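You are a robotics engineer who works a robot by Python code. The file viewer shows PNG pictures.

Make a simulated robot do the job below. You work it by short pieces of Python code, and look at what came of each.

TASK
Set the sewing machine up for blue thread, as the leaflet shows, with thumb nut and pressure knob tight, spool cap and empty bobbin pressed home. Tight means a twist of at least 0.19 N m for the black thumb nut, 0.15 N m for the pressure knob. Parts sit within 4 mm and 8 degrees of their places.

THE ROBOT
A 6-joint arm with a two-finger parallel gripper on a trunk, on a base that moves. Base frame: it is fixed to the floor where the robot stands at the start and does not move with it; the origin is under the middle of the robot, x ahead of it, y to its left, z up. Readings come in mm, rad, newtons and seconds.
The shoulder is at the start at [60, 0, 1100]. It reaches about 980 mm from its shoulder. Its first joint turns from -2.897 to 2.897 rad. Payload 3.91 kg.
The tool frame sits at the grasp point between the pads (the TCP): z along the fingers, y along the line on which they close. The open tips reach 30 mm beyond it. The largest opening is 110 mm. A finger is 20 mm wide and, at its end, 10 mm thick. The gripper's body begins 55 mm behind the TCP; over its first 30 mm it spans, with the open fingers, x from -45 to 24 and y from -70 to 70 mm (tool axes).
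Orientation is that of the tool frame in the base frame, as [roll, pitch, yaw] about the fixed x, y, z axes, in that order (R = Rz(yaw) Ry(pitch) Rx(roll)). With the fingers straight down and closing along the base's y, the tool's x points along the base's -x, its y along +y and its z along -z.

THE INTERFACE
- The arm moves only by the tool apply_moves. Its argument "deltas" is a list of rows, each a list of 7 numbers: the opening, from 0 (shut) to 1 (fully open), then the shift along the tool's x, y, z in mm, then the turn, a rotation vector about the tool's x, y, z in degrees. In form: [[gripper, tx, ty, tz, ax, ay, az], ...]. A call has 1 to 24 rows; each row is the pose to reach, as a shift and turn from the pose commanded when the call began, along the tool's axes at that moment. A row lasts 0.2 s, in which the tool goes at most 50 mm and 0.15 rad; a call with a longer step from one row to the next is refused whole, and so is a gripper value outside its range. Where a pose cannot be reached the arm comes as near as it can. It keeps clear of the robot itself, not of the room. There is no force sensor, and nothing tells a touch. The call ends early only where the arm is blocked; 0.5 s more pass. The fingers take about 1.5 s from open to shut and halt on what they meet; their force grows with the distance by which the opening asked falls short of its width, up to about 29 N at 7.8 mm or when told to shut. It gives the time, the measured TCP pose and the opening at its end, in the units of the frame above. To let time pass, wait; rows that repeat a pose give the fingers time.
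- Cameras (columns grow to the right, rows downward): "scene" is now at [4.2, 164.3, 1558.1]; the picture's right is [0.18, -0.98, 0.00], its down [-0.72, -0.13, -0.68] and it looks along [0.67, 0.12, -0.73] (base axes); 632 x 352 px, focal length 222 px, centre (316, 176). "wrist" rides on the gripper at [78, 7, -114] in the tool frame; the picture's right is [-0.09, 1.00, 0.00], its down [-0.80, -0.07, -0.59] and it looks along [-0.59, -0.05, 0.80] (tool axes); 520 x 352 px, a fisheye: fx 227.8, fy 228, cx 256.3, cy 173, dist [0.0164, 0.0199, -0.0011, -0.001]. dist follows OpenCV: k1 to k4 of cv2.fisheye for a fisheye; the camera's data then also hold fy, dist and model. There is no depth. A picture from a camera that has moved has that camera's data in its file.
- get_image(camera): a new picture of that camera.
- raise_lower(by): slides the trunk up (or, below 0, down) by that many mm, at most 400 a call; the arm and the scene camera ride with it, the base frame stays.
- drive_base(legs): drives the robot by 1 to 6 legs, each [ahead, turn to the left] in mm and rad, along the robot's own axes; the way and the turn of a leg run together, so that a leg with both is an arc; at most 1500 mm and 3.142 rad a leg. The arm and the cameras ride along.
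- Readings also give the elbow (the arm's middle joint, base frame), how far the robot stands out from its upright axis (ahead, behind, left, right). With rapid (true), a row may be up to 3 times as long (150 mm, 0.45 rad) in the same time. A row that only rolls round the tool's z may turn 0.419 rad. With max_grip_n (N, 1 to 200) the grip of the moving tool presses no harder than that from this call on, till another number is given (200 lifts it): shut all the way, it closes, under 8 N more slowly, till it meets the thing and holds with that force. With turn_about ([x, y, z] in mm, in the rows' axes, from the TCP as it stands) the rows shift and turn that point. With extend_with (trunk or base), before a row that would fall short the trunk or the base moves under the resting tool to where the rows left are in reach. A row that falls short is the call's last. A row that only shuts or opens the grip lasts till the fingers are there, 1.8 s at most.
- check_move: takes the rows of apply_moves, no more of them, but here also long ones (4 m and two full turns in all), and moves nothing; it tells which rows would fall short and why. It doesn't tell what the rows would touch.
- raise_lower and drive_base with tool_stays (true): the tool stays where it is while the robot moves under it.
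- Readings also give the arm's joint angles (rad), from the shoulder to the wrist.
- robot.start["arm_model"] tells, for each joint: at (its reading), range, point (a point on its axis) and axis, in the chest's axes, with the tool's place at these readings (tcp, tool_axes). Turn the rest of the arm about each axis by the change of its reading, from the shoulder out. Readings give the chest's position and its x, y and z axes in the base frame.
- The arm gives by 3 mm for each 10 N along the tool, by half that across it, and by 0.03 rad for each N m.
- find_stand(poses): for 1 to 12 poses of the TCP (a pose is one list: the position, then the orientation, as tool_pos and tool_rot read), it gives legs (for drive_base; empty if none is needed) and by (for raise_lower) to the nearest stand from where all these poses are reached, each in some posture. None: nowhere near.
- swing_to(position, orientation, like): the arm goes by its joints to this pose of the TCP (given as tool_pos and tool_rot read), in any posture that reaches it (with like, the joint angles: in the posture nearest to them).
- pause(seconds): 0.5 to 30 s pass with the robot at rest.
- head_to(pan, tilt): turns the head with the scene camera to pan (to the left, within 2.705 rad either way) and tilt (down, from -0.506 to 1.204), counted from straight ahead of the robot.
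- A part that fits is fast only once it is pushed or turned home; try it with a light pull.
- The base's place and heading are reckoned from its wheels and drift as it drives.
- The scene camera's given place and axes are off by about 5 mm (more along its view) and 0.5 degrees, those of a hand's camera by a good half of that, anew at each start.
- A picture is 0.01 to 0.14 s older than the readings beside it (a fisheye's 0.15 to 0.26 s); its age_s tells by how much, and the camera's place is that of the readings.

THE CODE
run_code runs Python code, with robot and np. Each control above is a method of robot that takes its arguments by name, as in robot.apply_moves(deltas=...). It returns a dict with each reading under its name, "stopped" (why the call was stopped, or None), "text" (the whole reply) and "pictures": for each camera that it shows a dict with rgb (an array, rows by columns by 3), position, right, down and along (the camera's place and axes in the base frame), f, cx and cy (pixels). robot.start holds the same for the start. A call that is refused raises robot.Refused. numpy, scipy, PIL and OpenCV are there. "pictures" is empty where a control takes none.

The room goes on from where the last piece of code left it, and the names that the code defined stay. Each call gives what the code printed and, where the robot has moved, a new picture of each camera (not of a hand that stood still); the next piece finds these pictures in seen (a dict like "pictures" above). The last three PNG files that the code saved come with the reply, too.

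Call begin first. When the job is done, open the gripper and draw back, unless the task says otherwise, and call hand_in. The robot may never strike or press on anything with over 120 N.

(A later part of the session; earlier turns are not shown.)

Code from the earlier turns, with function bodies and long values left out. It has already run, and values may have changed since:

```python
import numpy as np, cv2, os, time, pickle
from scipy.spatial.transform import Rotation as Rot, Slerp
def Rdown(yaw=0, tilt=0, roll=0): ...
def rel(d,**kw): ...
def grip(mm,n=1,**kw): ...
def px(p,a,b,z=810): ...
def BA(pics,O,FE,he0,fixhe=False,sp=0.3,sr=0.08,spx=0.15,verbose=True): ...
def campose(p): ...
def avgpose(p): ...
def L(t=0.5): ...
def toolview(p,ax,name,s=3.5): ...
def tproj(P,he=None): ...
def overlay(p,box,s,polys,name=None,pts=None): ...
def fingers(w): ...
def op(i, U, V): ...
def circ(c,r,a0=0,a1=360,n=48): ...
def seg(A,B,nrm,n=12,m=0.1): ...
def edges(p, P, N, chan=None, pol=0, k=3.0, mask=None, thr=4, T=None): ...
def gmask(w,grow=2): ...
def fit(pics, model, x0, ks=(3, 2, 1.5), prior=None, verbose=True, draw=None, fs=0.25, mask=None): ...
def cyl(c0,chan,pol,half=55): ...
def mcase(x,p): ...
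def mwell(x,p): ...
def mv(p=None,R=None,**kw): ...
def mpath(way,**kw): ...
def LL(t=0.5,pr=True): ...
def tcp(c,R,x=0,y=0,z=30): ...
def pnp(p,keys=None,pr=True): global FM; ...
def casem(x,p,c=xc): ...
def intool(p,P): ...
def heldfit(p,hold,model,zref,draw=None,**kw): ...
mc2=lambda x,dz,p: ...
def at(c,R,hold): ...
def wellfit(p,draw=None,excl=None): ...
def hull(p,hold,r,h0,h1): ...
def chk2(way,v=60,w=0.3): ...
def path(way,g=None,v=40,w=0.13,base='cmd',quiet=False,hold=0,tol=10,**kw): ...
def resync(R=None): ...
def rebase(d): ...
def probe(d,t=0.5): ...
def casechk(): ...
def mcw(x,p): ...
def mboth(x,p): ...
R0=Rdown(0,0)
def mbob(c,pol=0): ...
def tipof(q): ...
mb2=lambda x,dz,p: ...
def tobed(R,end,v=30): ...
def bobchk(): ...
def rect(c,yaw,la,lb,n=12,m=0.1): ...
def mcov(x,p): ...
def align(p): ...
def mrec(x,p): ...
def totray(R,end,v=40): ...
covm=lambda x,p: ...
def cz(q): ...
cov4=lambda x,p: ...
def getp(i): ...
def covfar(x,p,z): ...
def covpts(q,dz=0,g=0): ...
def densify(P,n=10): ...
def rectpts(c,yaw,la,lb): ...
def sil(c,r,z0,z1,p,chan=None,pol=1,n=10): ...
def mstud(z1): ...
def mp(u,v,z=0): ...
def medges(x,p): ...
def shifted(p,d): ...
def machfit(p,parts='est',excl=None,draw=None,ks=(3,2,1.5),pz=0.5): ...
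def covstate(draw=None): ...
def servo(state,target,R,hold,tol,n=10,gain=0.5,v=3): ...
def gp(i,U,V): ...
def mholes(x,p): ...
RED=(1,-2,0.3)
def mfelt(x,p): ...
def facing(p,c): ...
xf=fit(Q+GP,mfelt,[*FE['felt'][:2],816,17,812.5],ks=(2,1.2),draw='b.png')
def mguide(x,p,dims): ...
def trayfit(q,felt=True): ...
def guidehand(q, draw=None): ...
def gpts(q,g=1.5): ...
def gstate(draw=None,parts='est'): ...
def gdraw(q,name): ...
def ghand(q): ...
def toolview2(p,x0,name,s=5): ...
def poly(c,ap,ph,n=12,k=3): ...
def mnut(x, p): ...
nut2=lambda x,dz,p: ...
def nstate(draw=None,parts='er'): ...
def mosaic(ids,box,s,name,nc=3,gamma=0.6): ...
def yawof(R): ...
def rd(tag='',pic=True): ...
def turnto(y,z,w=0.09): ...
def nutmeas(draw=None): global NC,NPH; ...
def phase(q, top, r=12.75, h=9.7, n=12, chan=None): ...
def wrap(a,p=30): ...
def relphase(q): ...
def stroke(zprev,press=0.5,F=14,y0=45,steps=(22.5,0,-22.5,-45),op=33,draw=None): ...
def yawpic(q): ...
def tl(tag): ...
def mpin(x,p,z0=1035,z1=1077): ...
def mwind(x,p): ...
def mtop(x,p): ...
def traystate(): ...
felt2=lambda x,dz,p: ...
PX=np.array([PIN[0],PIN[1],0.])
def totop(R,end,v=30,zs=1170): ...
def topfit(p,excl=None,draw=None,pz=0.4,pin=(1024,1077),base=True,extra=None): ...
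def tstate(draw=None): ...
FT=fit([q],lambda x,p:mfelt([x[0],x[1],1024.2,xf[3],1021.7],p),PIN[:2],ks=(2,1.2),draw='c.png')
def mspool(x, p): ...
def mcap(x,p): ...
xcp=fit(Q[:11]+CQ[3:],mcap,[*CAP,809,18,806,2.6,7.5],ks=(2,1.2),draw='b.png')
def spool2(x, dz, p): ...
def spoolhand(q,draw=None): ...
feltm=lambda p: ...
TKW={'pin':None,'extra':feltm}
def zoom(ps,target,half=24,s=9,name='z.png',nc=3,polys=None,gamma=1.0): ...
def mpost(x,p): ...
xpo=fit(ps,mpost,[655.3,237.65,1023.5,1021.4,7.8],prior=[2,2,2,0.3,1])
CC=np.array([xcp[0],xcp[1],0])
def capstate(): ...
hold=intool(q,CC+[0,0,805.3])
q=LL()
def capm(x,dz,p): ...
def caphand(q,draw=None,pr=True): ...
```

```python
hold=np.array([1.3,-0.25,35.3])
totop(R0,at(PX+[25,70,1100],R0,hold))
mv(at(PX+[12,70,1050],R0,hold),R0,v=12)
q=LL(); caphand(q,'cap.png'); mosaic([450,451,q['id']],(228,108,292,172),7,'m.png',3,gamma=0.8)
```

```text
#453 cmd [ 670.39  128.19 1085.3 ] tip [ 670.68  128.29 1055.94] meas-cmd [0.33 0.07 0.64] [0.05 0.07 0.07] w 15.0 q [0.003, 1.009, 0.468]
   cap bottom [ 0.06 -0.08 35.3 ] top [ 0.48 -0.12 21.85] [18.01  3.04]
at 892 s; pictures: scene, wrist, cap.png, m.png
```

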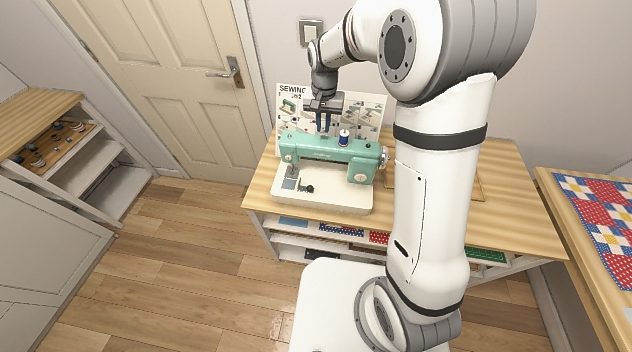

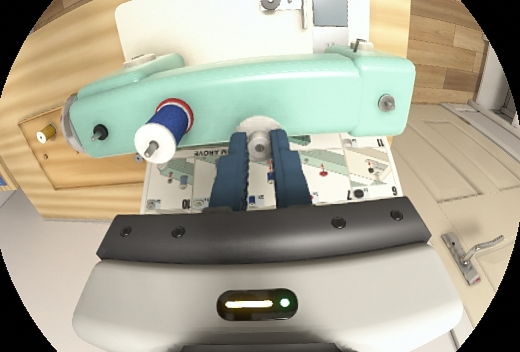

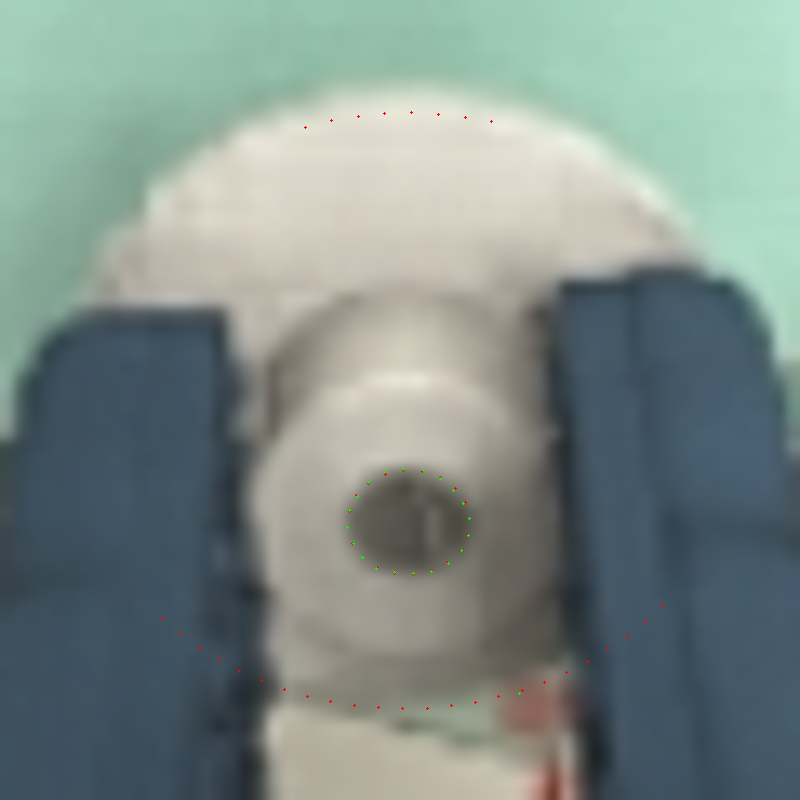

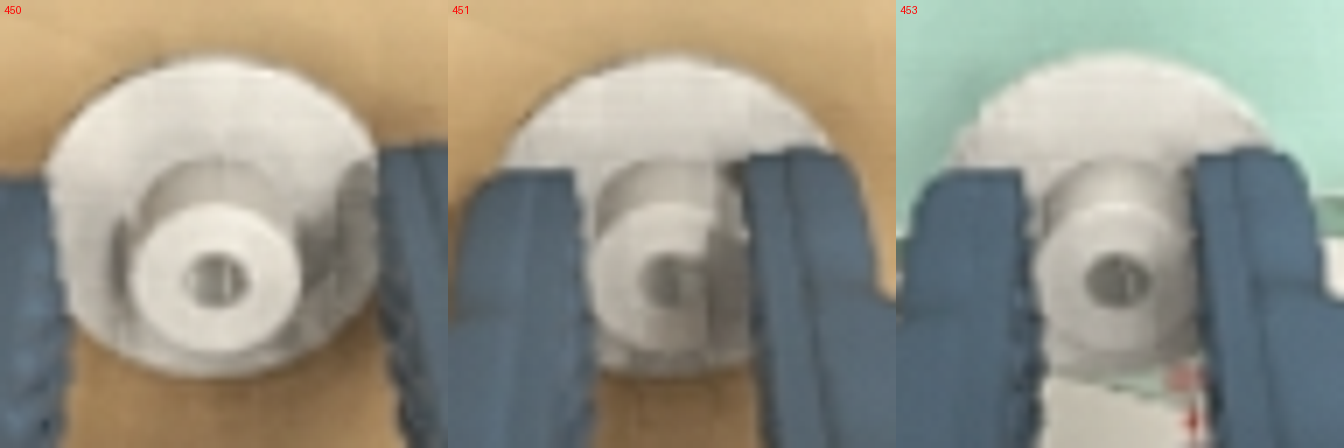

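```python
hold=np.array([0.6,-0.15,35.3]); HR=(19.5,-1,16)
zoom([435,436,437,453],PX+[0,0,1074],half=24,s=9,nc=2,polys=lambda p:[circ(PX+[0,0,1068.3],15,n=24)[0],circ(PX+[0,0,1068.3],3.3,n=10)[0],np.array([PX+[0,0,1082]])])
mv(at(PX+[12,70,1100],R0,hold),R0,v=12)
mv(at(PX+[0,0,1100],R0,hold),R0,v=12)
def tstate(draw=None):
    q=LL(pr=False)
    ex=hull(q,hold,*HR)
    q,d=topfit(q,ex,draw,**TKW); c=q['tp']+q['tR']@hold
    e=Rot.from_matrix(q['tR']@np.diag([-1.,1,-1])).as_euler('ZYX',degrees=True)
    print('#%d'%q['id'],'pt-axis',c-PX,'ypr',e,'true-cmd',q['tp']-q['cp'],'d',d,'w',q['w']); return q,c,e
feltn=lambda p:[(*circ([FT[0],FT[1],1021.7],xf[3],facing(p,FT)-65,facing(p,FT)+65,24),RED,-1)]
q,c,e=tstate('t.png')
```

```text
#454 pt-axis [   0.03   -0.37 1098.97] ypr [0.03 0.11 0.05] true-cmd [ 0.1  -0.4  -1.03] d [-0.93 -0.2   0.05] w 15.0
at 895 s; pictures: scene, wrist, z.png, t.png
```

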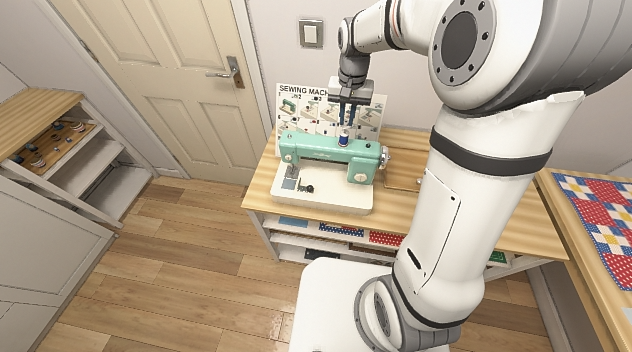

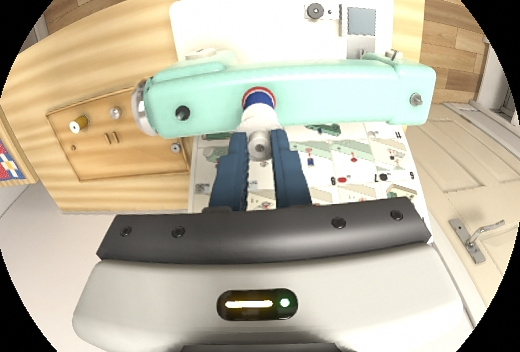

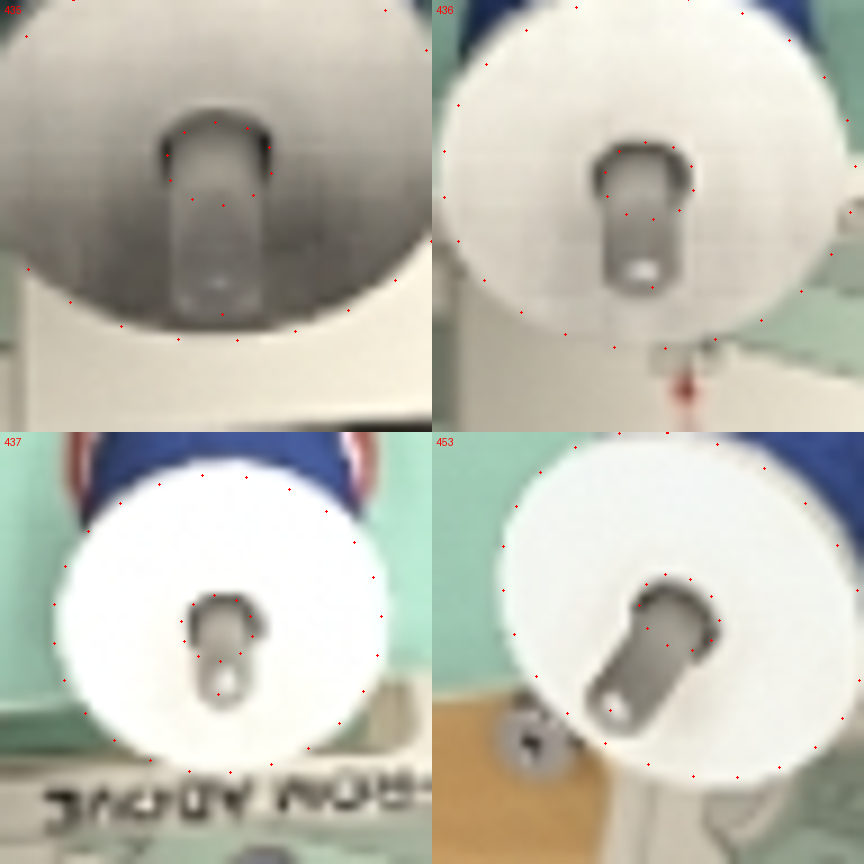

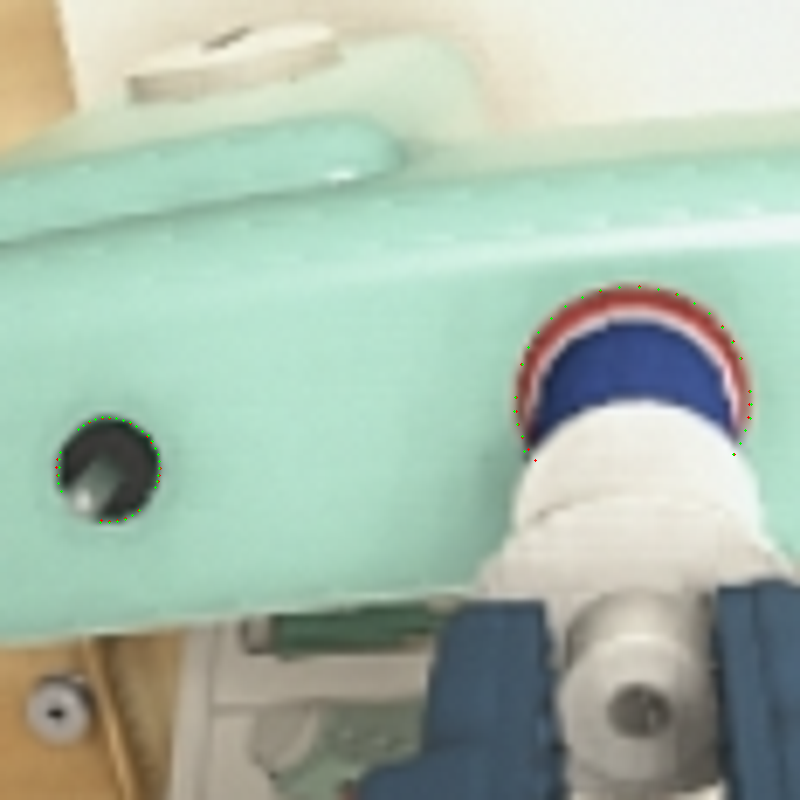

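```python
q,c,e=servo(tstate,PX+[0,0,1085.5],R0,hold,[0.45,0.45,1.0],n=8,gain=0.5)
for z in (1083.5,1081.7,1080,1078.3,1076.5):
    mv(at(PX+[0,0,z],R0,hold),R0,v=1); q,c,e=tstate()
    d=q['tp']-q['cp']
    if d[2]>2.3: print('contact?'); break
    rebase([0.4*d[0],0.4*d[1],0])
caphand(q,'cap.png')
```

```text
#455 pt-axis [   0.21   -1.11 1085.  ] ypr [0.05 0.13 0.02] true-cmd [ 0.29 -1.11 -0.5 ] d [-0.24  0.65 -0.6 ] w 15.0
#456 pt-axis [   0.28   -1.06 1085.18] ypr [0.05 0.07 0.02] true-cmd [ 0.32 -1.07 -0.32] d [-0.23  0.64 -0.48] w 15.0
#457 pt-axis [   0.22   -0.05 1084.77] ypr [0.1  0.05 0.06] true-cmd [ 0.25 -0.09 -0.73] d [ 0.44 -0.    0.2 ] w 15.0
ok
#458 pt-axis [   0.26    0.36 1083.44] ypr [0.07 0.1  0.1 ] true-cmd [ 0.32  0.31 -0.06] d [-0.23 -0.23 -0.58] w 15.0
#459 pt-axis [  -0.76    0.26 1082.28] ypr [0.1  0.02 0.06] true-cmd [-0.74  0.23  0.58] d [-0.24  0.83 -0.69] w 15.0
#460 pt-axis [  -1.01    0.82 1081.18] ypr [0.06 0.08 0.07] true-cmd [-0.97  0.78  1.18] d [ 0.4   0.49 -1.21] w 15.0
#461 pt-axis [   0.28    0.15 1079.44] ypr [0.07 0.16 0.03] true-cmd [0.37 0.13 1.13] d [-0.06  1.45 -0.67] w 15.0
#462 pt-axis [  -0.64    0.14 1077.93] ypr [0.08 0.08 0.04] true-cmd [-0.59  0.11  1.43] d [-0.09 -0.7  -0.46] w 15.0
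   cap bottom [-0.3   0.81 35.3 ] top [ 0.51 -0.05 21.85] [18.69  3.03]
at 905 s; pictures: scene, wrist, cap.png
```

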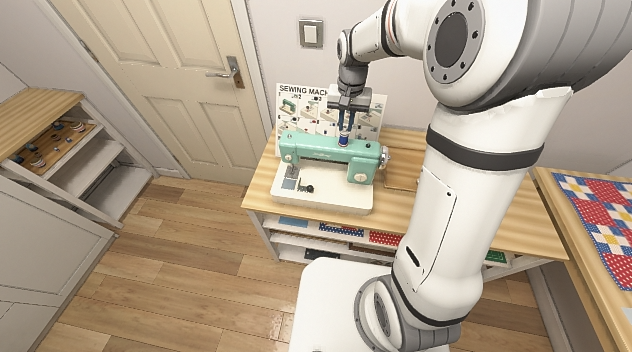

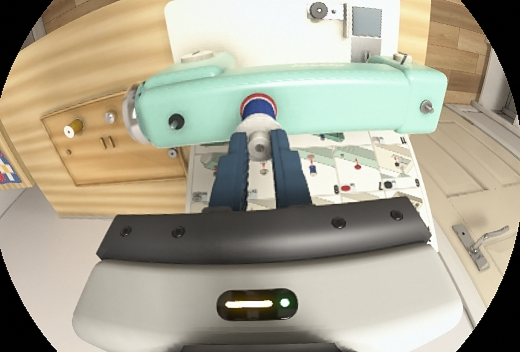

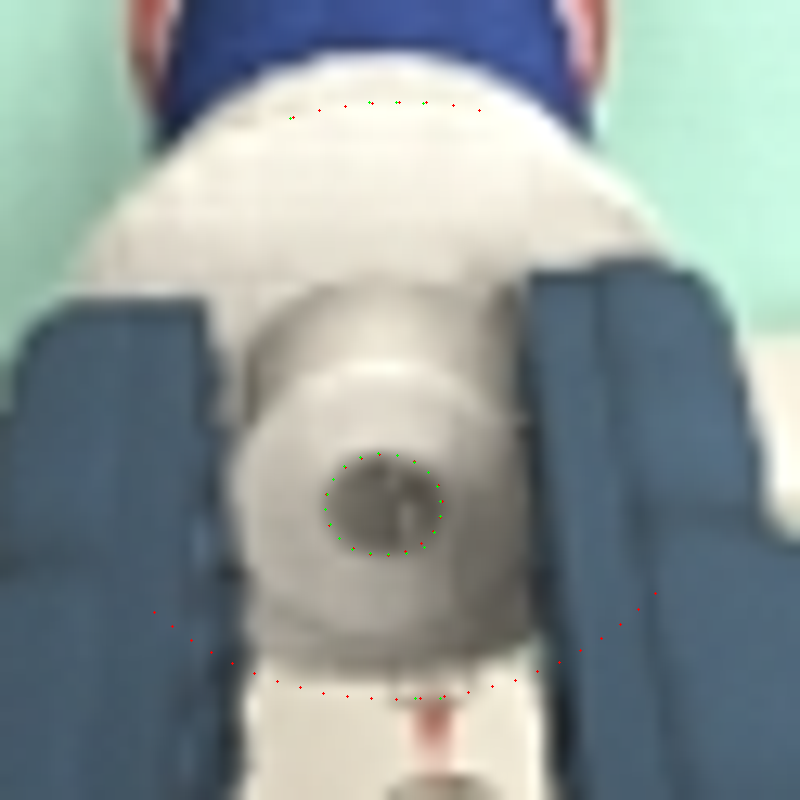

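```python
ids=[]
for z in (1074.5,1072.5,1070.5,1068.5,1066.5):
    mv(at(PX+[0,0,z],R0,hold),R0,v=1); q,c,e=tstate(); ids.append(q['id'])
    d=q['tp']-q['cp']; B,T=caphand(q,pr=False); print('     cmd z',z,'top in hand',T)
    if d[2]>4: print('contact?'); break
    rebase([0.4*d[0],0.4*d[1],0])
mosaic([462]+ids,(222,95,298,171),6,'m.png',3,gamma=1)
```

```text
#463 pt-axis [   0.1     0.01 1075.27] ypr [0.11 0.16 0.06] true-cmd [ 0.2  -0.03  0.77] d [-1.07  0.42 -0.68] w 15.0
     cmd z 1074.5 top in hand [ 0.46 -0.09 21.85]
#464 pt-axis [   0.27    0.21 1073.  ] ypr [0.   0.15 0.05] true-cmd [0.37 0.18 0.5 ] d [-0.17  0.33 -0.61] w 15.0
     cmd z 1072.5 top in hand [ 0.49 -0.12 21.85]
#465 pt-axis [   0.28    0.14 1070.19] ypr [0.1  0.14 0.09] true-cmd [ 0.36  0.09 -0.31] d [ 0.13 -0.24  0.41] w 15.0
     cmd z 1070.5 top in hand [ 0.46 -0.16 21.85]
#466 pt-axis [   0.23   -0.26 1069.13] ypr [0.04 0.16 0.11] true-cmd [ 0.33 -0.32  0.63] d [ 0.07  0.11 -0.71] w 15.0
     cmd z 1068.5 top in hand [ 0.58 -0.12 21.85]
#467 pt-axis [   0.1    -0.31 1068.9 ] ypr [0.06 0.01 0.09] true-cmd [ 0.1  -0.36  2.4 ] d [-0.14  0.4  -1.03] w 15.0
     cmd z 1066.5 top in hand [ 0.65 -0.14 21.85]
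at 912 s; pictures: scene, wrist, m.png
```

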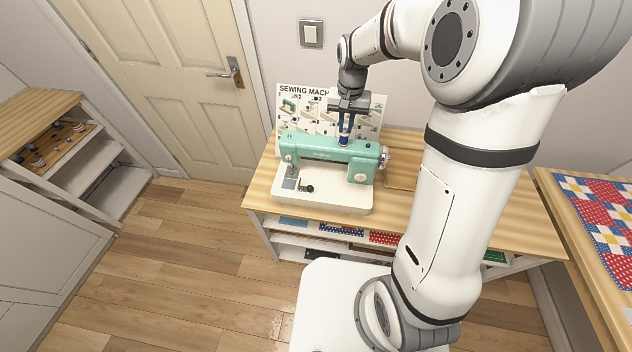

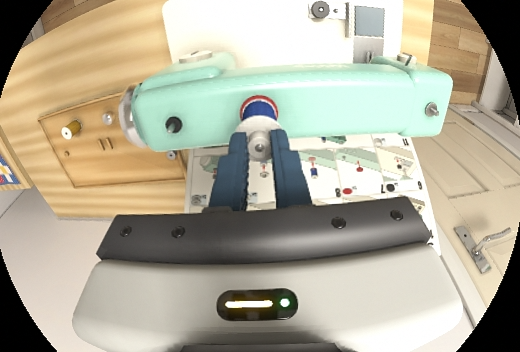

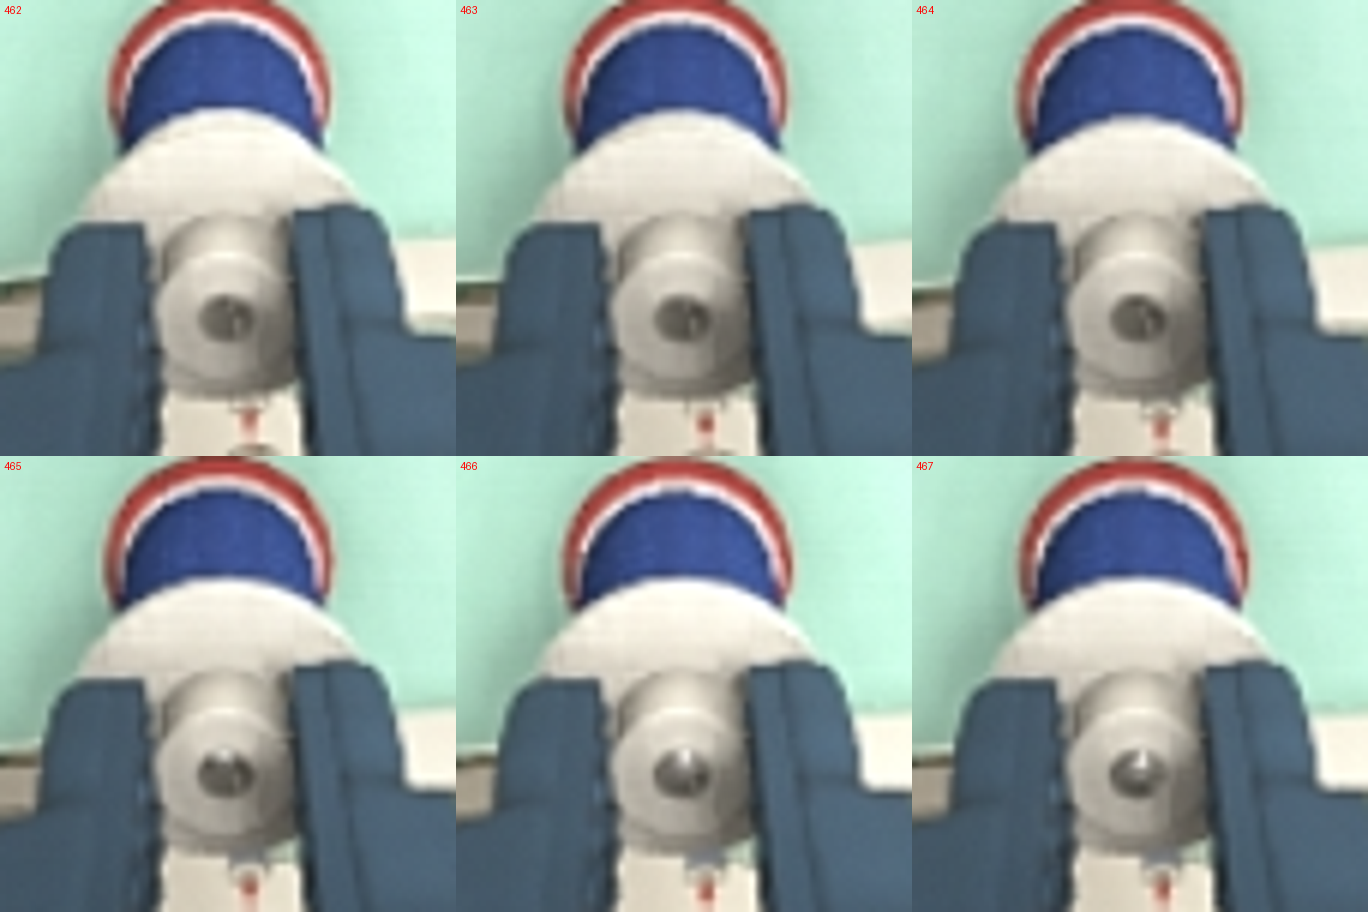

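```python
grip(0,max_grip_n=200)
ids=[]
for z in (1064.5,1062.5,1060.5,1059):
    mv(at(PX+[0,0,z],R0,hold),R0,v=1); q,c,e=tstate(); ids.append(q['id'])
    d=q['tp']-q['cp']; B,T=caphand(q,pr=False); print('     cmd z',z,'top in hand',T)
    if d[2]>8.5: break
mosaic([467]+ids,(222,95,298,171),6,'m.png',3,gamma=1)
```

```text
grip 0 -> 15.0 None
#468 pt-axis [   0.16   -0.3  1068.75] ypr [0.06 0.01 0.09] true-cmd [ 0.17 -0.36  4.25] d [-0.1   0.35 -1.19] w 15.0
     cmd z 1064.5 top in hand [ 0.65 -0.2  21.85]
#469 pt-axis [   0.13   -0.3  1068.71] ypr [ 0.11 -0.04  0.12] true-cmd [ 0.1  -0.37  6.21] d [ 0.35  0.13 -0.8 ] w 15.0
     cmd z 1062.5 top in hand [ 0.52 -0.11 21.85]
#470 pt-axis [   0.16   -0.28 1067.29] ypr [ 0.12 -0.12  0.11] true-cmd [ 0.09 -0.35  6.79] d [-0.26  0.23  0.17] w 15.0
     cmd z 1060.5 top in hand [-0.3  -0.02 21.85]
#471 pt-axis [   0.21   -0.3  1065.87] ypr [ 0.15 -0.21  0.12] true-cmd [ 0.08 -0.37  6.88] d [-0.12  0.65 -0.34] w 14.9
     cmd z 1059 top in hand [-1.1  -0.15 21.86]
at 917 s; pictures: scene, wrist, m.png
```

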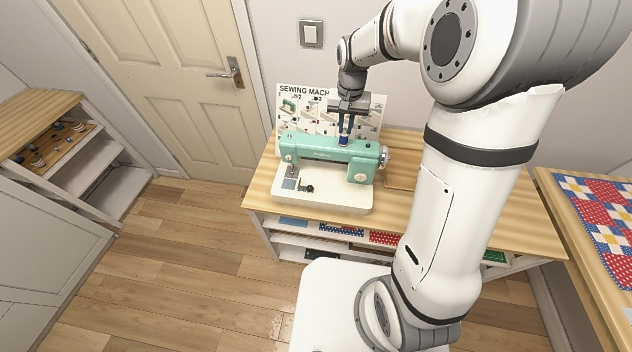

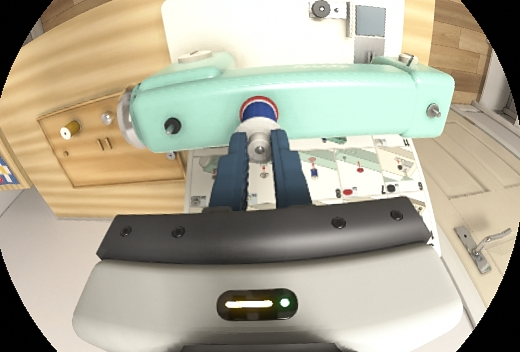

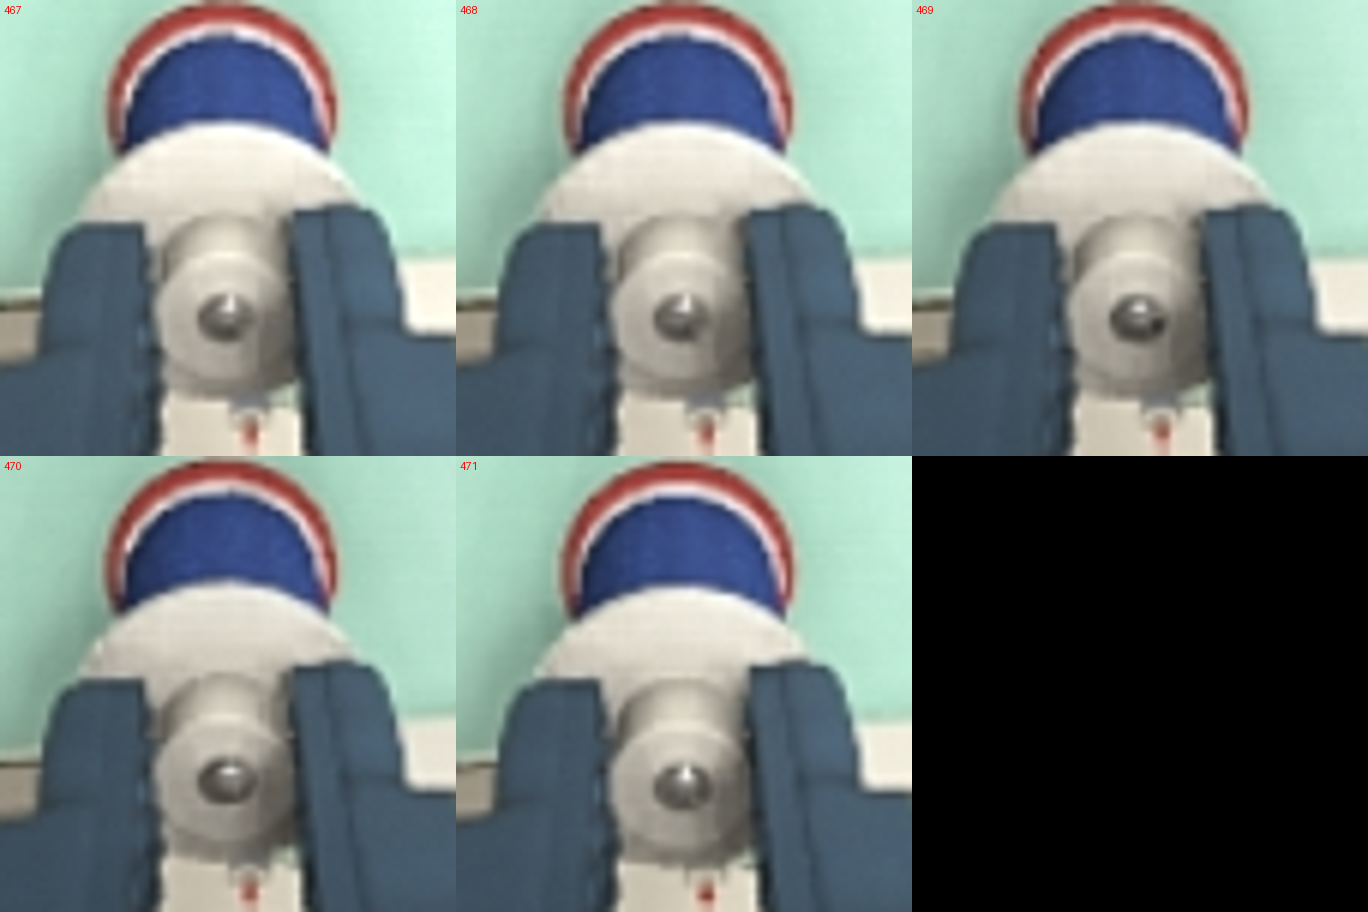

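```python
ids=[]
for z in (1063,1065.8,1067,1068):
    mv(at(PX+[0,0,z],R0,hold),R0,v=1); q,c,e=tstate(); ids.append(q['id'])
    d=q['tp']-q['cp']; B,T=caphand(q,pr=False); print('     cmd z',z,'top in hand',T)
mosaic([471]+ids,(222,95,298,171),6,'m.png',3,gamma=1)
```

```text
#472 pt-axis [   0.21   -0.29 1065.91] ypr [ 0.14 -0.13  0.1 ] true-cmd [ 0.14 -0.36  2.91] d [-0.01  0.55 -0.57] w 14.9
     cmd z 1063 top in hand [-1.07 -0.17 21.85]
#473 pt-axis [   0.15    0.03 1066.29] ypr [ 0.12  0.08 -0.02] true-cmd [0.2  0.04 0.49] d [ 0.76  0.03 -1.03] w 14.9
     cmd z 1065.8 top in hand [-1.06 -0.23 21.85]
#474 pt-axis [   0.14    0.03 1066.33] ypr [ 0.12  0.1  -0.03] true-cmd [ 0.2   0.05 -0.67] d [ 0.73  0.02 -0.97] w 14.9
     cmd z 1067 top in hand [-1.04 -0.21 21.85]
#475 pt-axis [   0.15    0.   1066.31] ypr [0.11 0.08 0.02] true-cmd [ 0.2  -0.01 -1.69] d [ 0.74 -0.02 -1.02] w 14.9
     cmd z 1068 top in hand [-1.07 -0.24 21.85]
at 922 s; pictures: scene, wrist, m.png
```

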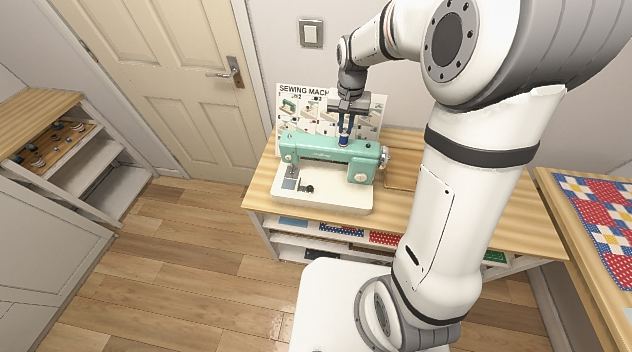

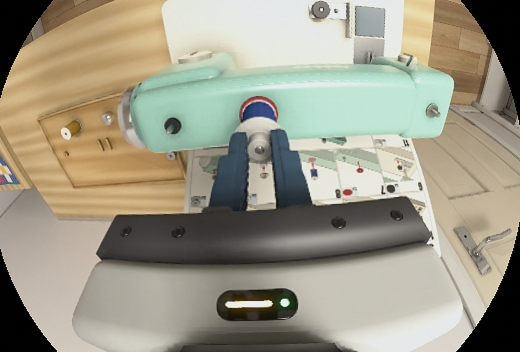

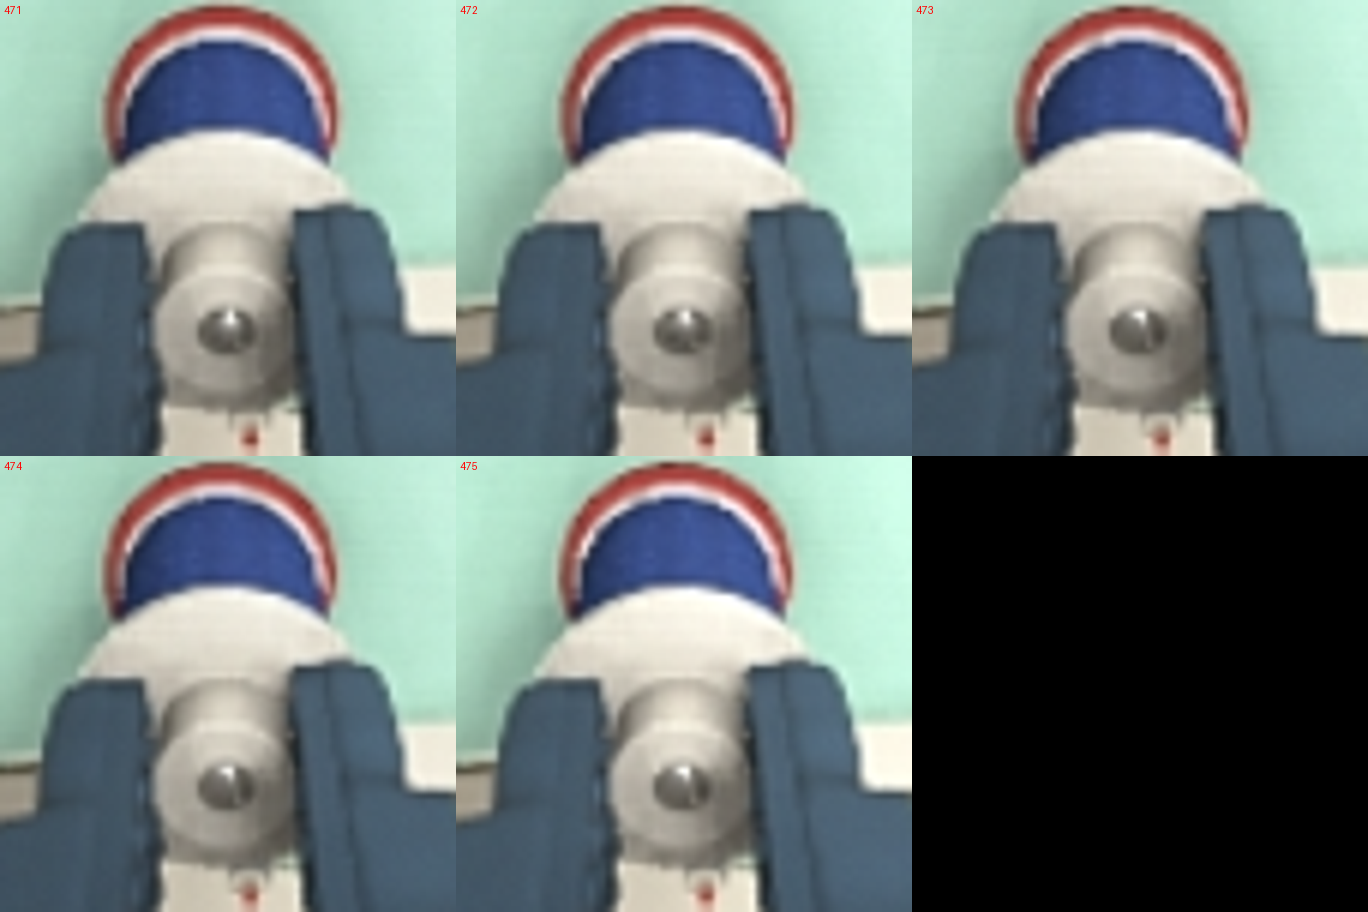

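```python
for z in (1068.9,1065,1061,1058,1063,1066.2):
    mv(at(PX+[0,0,z],R0,hold),R0,v=1); q,c,e=tstate()
    d=q['tp']-q['cp']; B,T=caphand(q,pr=False); print('     cmd z',z,'top in hand',T)
grip(32); rel([0,0,30],v=6); a=LL()['id']
mv([PX[0]+10,PX[1],1135],Rdown(0,25),v=10); b=LL()['id']
zoom([a,b],PX+[0,0,1060],half=45,s=7,nc=2)
```

```text
#476 pt-axis [  -0.54    0.08 1069.95] ypr [0.03 0.09 0.05] true-cmd [-0.48  0.04  1.05] d [-0.32 -0.09 -0.51] w 14.9
     cmd z 1068.9 top in hand [-1.27 -0.1  21.85]
#477 pt-axis [  -0.41   -0.29 1065.84] ypr [0.08 0.11 0.04] true-cmd [-0.34 -0.31  0.84] d [0.1  0.53 0.22] w 14.9
     cmd z 1065 top in hand [-1.21 -0.1  21.85]
#478 pt-axis [  -0.23   -0.02 1064.92] ypr [ 0.13 -0.03 -0.01] true-cmd [-0.24 -0.01  3.92] d [ 0.04 -0.38 -1.47] w 14.9
     cmd z 1061 top in hand [-1.26 -0.34 21.85]
#479 pt-axis [  -0.23   -0.17 1064.83] ypr [ 0.08 -0.16  0.22] true-cmd [-0.33 -0.31  6.83] d [ 0.15  0.03 -1.5 ] w 14.9
     cmd z 1058 top in hand [-1.28 -0.25 21.85]
#480 pt-axis [  -0.18   -0.33 1065.27] ypr [0.07 0.07 0.18] true-cmd [-0.13 -0.44  2.27] d [-0.14  0.52 -1.24] w 14.9
     cmd z 1063 top in hand [-1.21 -0.11 21.85]
#481 pt-axis [  -0.35   -0.38 1066.2 ] ypr [0.11 0.07 0.07] true-cmd [-0.3  -0.43 -0.  ] d [-0.15 -0.32 -0.14] w 14.9
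     cmd z 1066.2 top in hand [-1.15 -0.19 21.85]
grip 32 -> 31.9 None
t 932.4 p [ 655.98   57.64 1133.1 ] yaw,tilt,roll [ 0.13 -0.06  0.09] w 31.9 q [-0.321, 0.243, 0.0, 1.819, 0.002, 1.082, 0.349] stopped None
#482 cmd [ 657.69   58.09 1131.5 ] tip [ 656.88   57.63 1101.87] meas-cmd [-0.76 -0.51  0.37] [0.09 0.12 0.09] w 31.9 q [0.002, 1.08, 0.349]
#483 cmd [ 667.09   57.94 1135.  ] tip [ 679.16   57.02 1109.77] meas-cmd [-0.69 -0.96  1.92] [ 0.08 -0.16  0.01] w 31.9 q [-0.305, 0.604, 0.635]
at 935 s; pictures: scene, wrist, z.png
```

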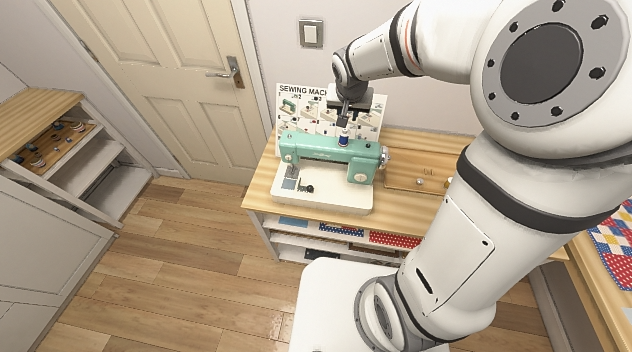

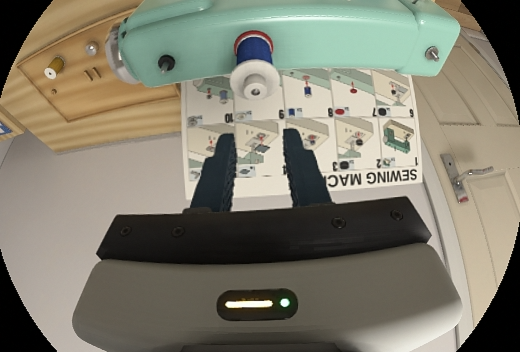

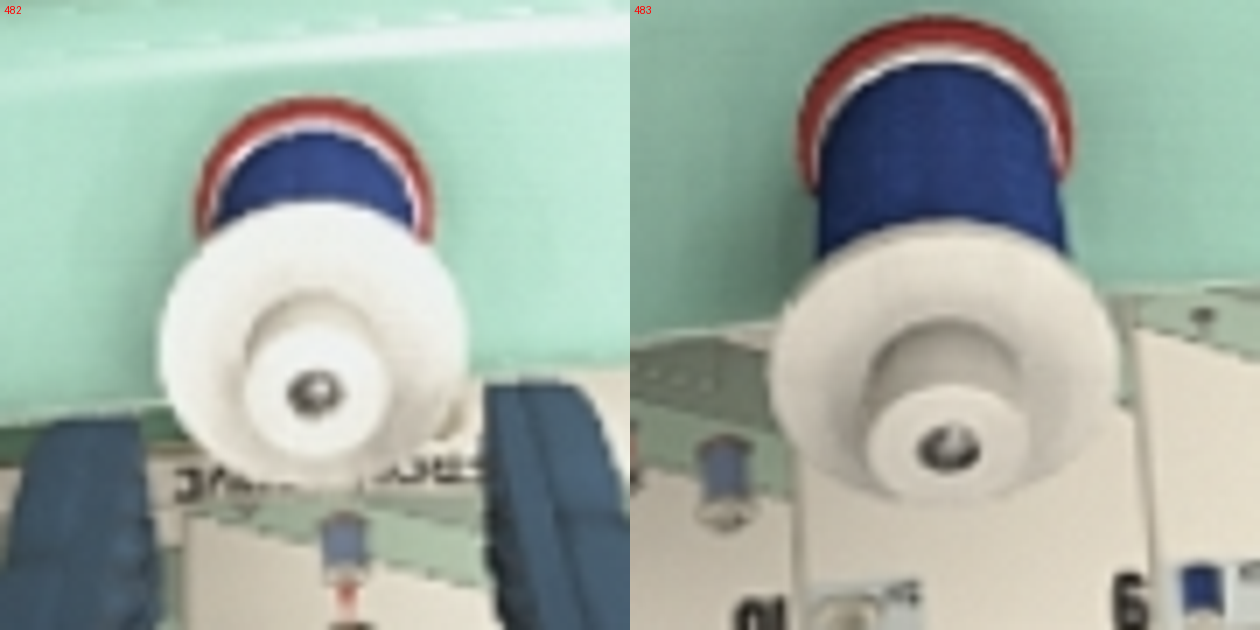

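```python
def ex2(p): return feltm(p)+mpost(xpo,p)
for i in list(range(462,482)):
    q=getp(i); q,d=topfit(q,hull(q,hold,*HR),None,pz=3,pin=None,extra=ex2); c=q['tp']+q['tR']@hold
    B,T=caphand(q,pr=False); dzs=(0.55-T[0])/ (78/(114+22))   # slip along the fingers, from the hole's place in the picture
    print(i,'hand z %.2f'%c[2],'true-cmd %.2f'%(q['tp']-q['cp'])[2],'slip %.2f'%dzs,'cap z %.2f'%(c[2]+dzs),(c-PX)[:2])
mosaic([467,471,475,476,477,478,479,480,481],(228,90,292,164),6,'m.png',3,gamma=1)
```

```text
Traceback (most recent call last):
  File "code117", line 5, in <module>
    print(i,'hand z %.2f'%c[2],'true-cmd %.2f'%(q['tp']-q['cp'])[2],'slip %.2f'%dzs,'cap z %.2f'%(c[2]+dzs),(c-PX)[:2])
                                                        ~^^^^^^
KeyError: 'cp'
at 935 s; pictures: none, as the robot has not moved
```

```python
for i in list(range(462,482)):
    q=getp(i); q,d=topfit(q,hull(q,hold,*HR),None,pz=3,pin=None,extra=ex2); c=q['tp']+q['tR']@hold
    B,T=caphand(q,pr=False); dzs=(0.55-T[0])/ (78/(114+22))
    print(i,'hand z %.2f'%c[2],'slip %.2f'%dzs,'cap z %.2f'%(c[2]+dzs),(c-PX)[:2],d)
mosaic([467,471,475,476,477,478,479,480,481],(228,90,292,164),6,'m.png',3,gamma=1)
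```

```text
462 hand z 1077.29 slip 0.07 cap z 1077.37 [-0.41 -0.03] [ 0.15 -0.87 -1.09]
463 hand z 1074.67 slip 0.16 cap z 1074.83 [ 0.39 -0.14] [-0.78  0.26 -1.28]
464 hand z 1072.42 slip 0.10 cap z 1072.52 [0.44 0.06] [ 0.    0.18 -1.19]
465 hand z 1069.64 slip 0.17 cap z 1069.80 [ 0.48 -0.03] [ 0.33 -0.41 -0.14]
466 hand z 1068.67 slip -0.06 cap z 1068.61 [ 0.39 -0.38] [ 0.23 -0.01 -1.17]
467 hand z 1068.49 slip -0.17 cap z 1068.32 [ 0.24 -0.42] [ 0.01  0.29 -1.44]
468 hand z 1068.47 slip -0.18 cap z 1068.30 [ 0.26 -0.38] [ 0.    0.28 -1.46]
469 hand z 1068.29 slip 0.06 cap z 1068.35 [ 0.26 -0.41] [ 0.48  0.02 -1.22]
470 hand z 1067.02 slip 1.48 cap z 1068.50 [ 0.26 -0.36] [-0.16  0.15 -0.1 ]
471 hand z 1065.36 slip 2.88 cap z 1068.24 [ 0.38 -0.44] [ 0.05  0.51 -0.86]
472 hand z 1065.54 slip 2.82 cap z 1068.37 [ 0.37 -0.4 ] [ 0.15  0.45 -0.94]
473 hand z 1066.17 slip 2.80 cap z 1068.98 [ 0.2  -0.01] [ 0.8   0.   -1.15]
474 hand z 1066.21 slip 2.78 cap z 1068.98 [ 0.2  -0.01] [ 0.79 -0.02 -1.09]
475 hand z 1066.09 slip 2.82 cap z 1068.91 [ 0.22 -0.06] [ 0.81 -0.08 -1.24]
476 hand z 1069.57 slip 3.17 cap z 1072.74 [-0.42 -0.03] [-0.2  -0.19 -0.89]
477 hand z 1065.66 slip 3.07 cap z 1068.73 [-0.3  -0.35] [0.21 0.47 0.03]
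478 hand z 1065.22 slip 3.15 cap z 1068.37 [-0.28  0.06] [-0.02 -0.3  -1.17]
479 hand z 1065.14 slip 3.19 cap z 1068.34 [-0.33 -0.09] [ 0.05  0.11 -1.18]
480 hand z 1065.12 slip 3.06 cap z 1068.18 [-0.12 -0.37] [-0.08  0.47 -1.4 ]
481 hand z 1065.58 slip 2.97 cap z 1068.55 [-0.06 -0.58] [ 0.14 -0.51 -0.75]
at 935 s; pictures: m.png
```

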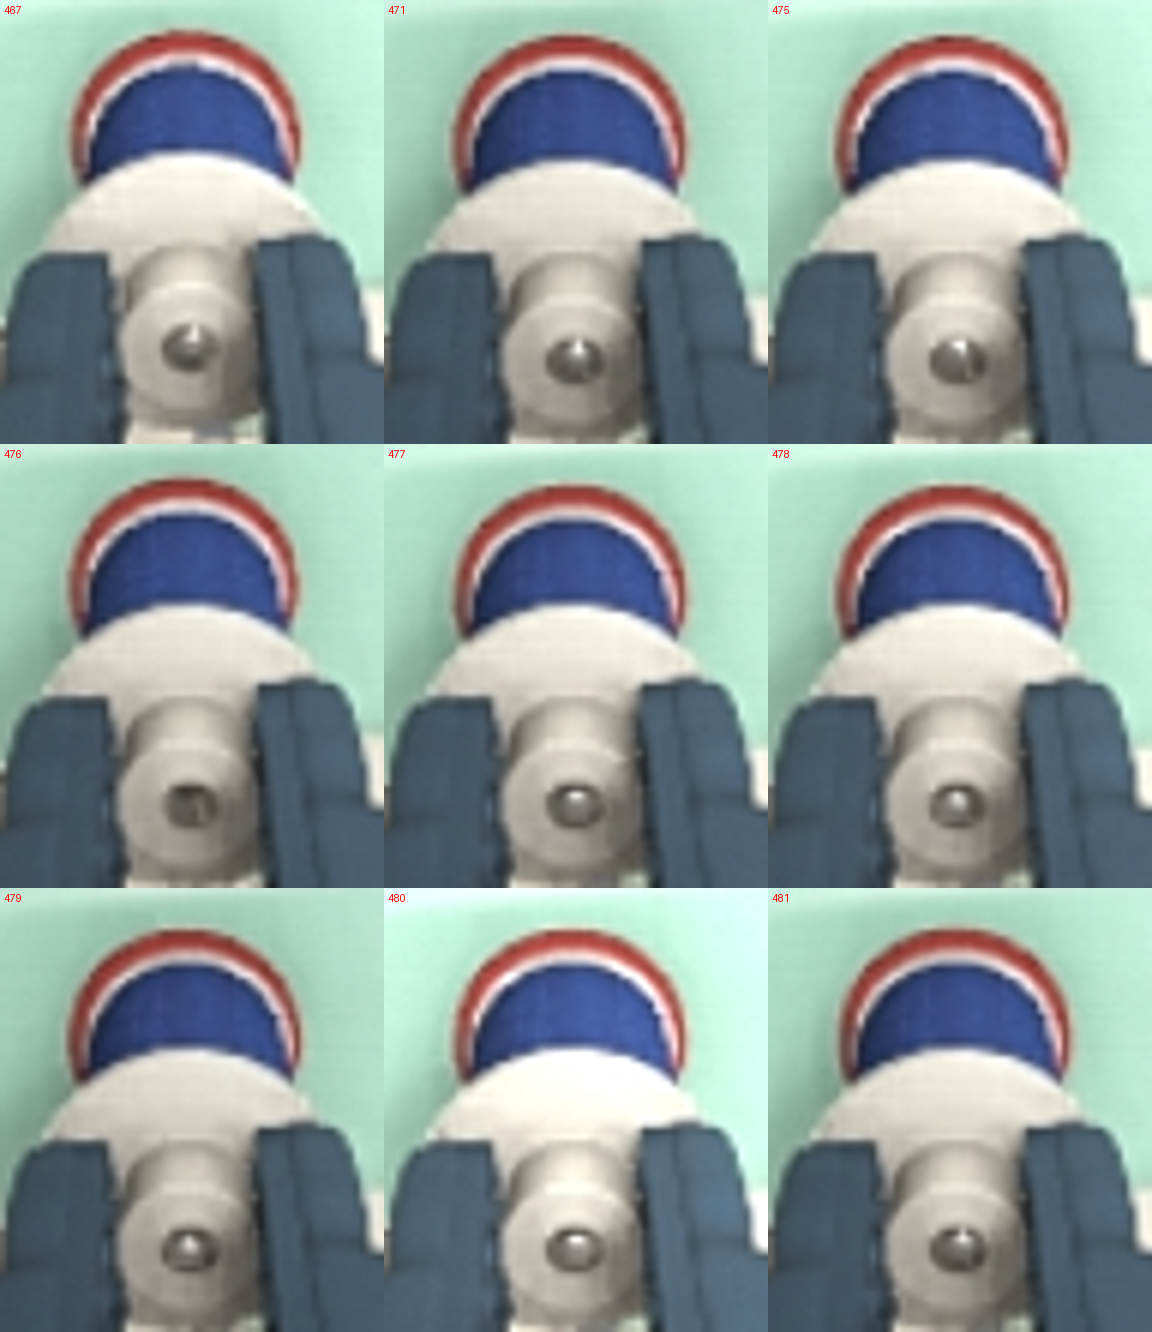

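```python
TKW={'pin':None,'extra':ex2,'pz':3}
HR=(19.5,-1,16)
mv(at(PX+[0,0,1095],R0,hold),R0,v=8); q,c,e=tstate(); rebase(0.6*(q['tp']-q['cp']))
mv(at(PX+[0,0,1078],R0,hold),R0,v=4); q,c,e=tstate(); rebase(0.4*(q['tp']-q['cp']))
q,c,e=servo(tstate,PX+[0,0,1067.5],R0,hold,[0.6,0.5,1.0],n=5,gain=0.5)
grip(0,max_grip_n=3); q,c,e=tstate(); ids=[q['id']]; print(caphand(q,pr=False)[1])
for z in (1070.5,1073.5):
    mv(at(PX+[0,0,z],R0,hold),R0,v=0.6); q,c,e=tstate(); ids.append(q['id']); print(caphand(q,pr=False)[1])
mosaic(ids,(228,90,292,164),6,'m.png',3,gamma=1)
```

```text
#484 pt-axis [  -0.09    0.03 1095.48] ypr [ 0.08 -0.06 -0.16] true-cmd [-0.13  0.13  0.48] d [ 0.17  0.97 -0.86] w 31.9
#485 pt-axis [  -0.02   -1.01 1078.55] ypr [ 0.01 -0.12 -0.17] true-cmd [-0.09 -0.91  0.55] d [-0.61  0.4  -0.95] w 31.9
#486 pt-axis [  -0.83    0.73 1067.25] ypr [ 0.06 -0.12 -0.17] true-cmd [-0.9   0.83 -0.25] d [ 0.38  0.57 -1.  ] w 31.9
#487 pt-axis [   0.53   -0.08 1066.97] ypr [ 0.04 -0.11 -0.15] true-cmd [ 0.46  0.01 -0.53] d [ 0.43  0.58 -1.06] w 31.9
ok
grip 0 -> 15.3 None
#488 pt-axis [   0.62   -0.42 1066.45] ypr [ 0.03 -0.   -0.14] true-cmd [ 0.62 -0.33 -1.05] d [ 0.45  0.62 -1.06] w 15.3
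[ 0.05 -0.02 21.85]
#489 pt-axis [   0.88   -0.44 1070.73] ypr [ 0.03  0.01 -0.18] true-cmd [ 0.88 -0.33  0.23] d [-0.16 -0.05  0.22] w 15.3
[ 0.01 -0.14 21.85]
#490 pt-axis [   1.16   -0.36 1074.03] ypr [ 0.01 -0.01 -0.13] true-cmd [ 1.16 -0.27  0.53] d [ 0.17  0.   -0.83] w 15.3
[ 0.04 -0.17 21.85]
at 948 s; pictures: scene, wrist, m.png
```

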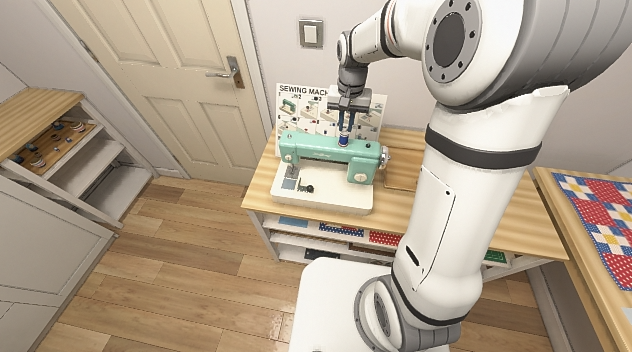

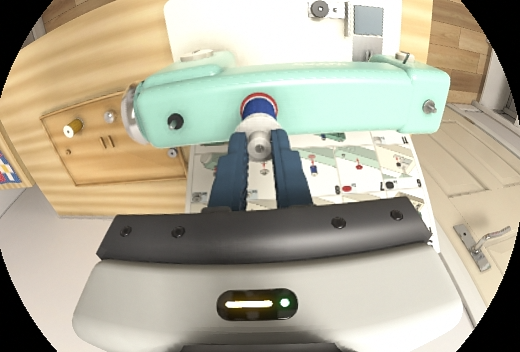

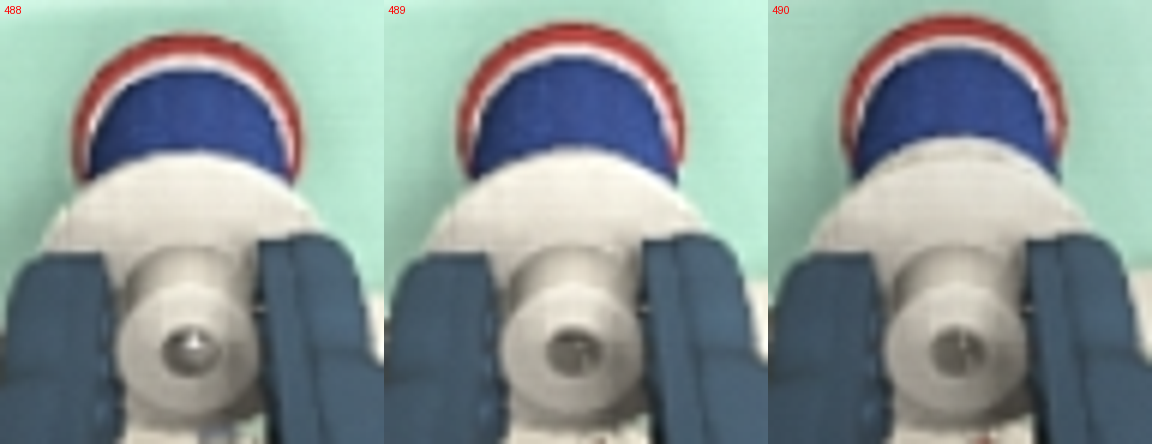

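```python
grip(0,max_grip_n=200)
def zs(zlist,v=1,reb=0.0):
    out=[]
    for z in zlist:
        mv(at(PX+[0,0,z],R0,hold),R0,v=v); q=LL(pr=False); q,d=topfit(q,hull(q,hold,*HR),None,**TKW); c=q['tp']+q['tR']@hold
        T=caphand(q,pr=False)[1]; dd=q['tp']-q['cp']
        print('#%d cmd %.1f hand %.2f  t-c %.2f  xy %.2f %.2f  Tx %.2f  d'%(q['id'],z,c[2],dd[2],*(c-PX)[:2],T[0]),d)
        if reb: rebase([reb*dd[0],reb*dd[1],0])
        out.append(q['id'])
    return out
rebase([0.6,-0.1,0])
zs([1072.5,1071.5,1070.5,1069.5,1070.5,1071.5,1072.5,1073.5,1074.5])
```

```text
grip 0 -> 14.9 None
#491 cmd 1072.5 hand 1072.61  t-c 0.11  xy 0.34 -0.35  Tx 0.03  d [ 0.4  -0.08 -1.38]
#492 cmd 1071.5 hand 1071.47  t-c -0.02  xy 0.70 -0.66  Tx 0.07  d [ 0.46  0.38 -0.53]
#493 cmd 1070.5 hand 1070.14  t-c -0.36  xy 0.21 -0.42  Tx -0.04  d [ 0.2  -0.48 -1.11]
#494 cmd 1069.5 hand 1070.14  t-c 0.64  xy 0.21 -0.40  Tx -0.07  d [ 0.21 -0.46 -1.05]
#495 cmd 1070.5 hand 1070.80  t-c 0.30  xy 0.40 -0.33  Tx 0.03  d [ 0.11  0.01 -0.  ]
#496 cmd 1071.5 hand 1071.57  t-c 0.07  xy 0.50 -0.29  Tx 0.06  d [ 0.12  0.17 -1.08]
#497 cmd 1072.5 hand 1072.43  t-c -0.07  xy 0.70 -0.29  Tx 0.01  d [ 0.38  1.   -0.9 ]
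#498 cmd 1073.5 hand 1073.50  t-c -0.00  xy 0.08 -0.23  Tx -0.01  d [-0.09  0.14 -0.6 ]
#499 cmd 1074.5 hand 1073.96  t-c -0.54  xy 0.10 -0.19  Tx 0.04  d [-0.78 -0.01 -0.83]
at 957 s; pictures: scene, wrist
```

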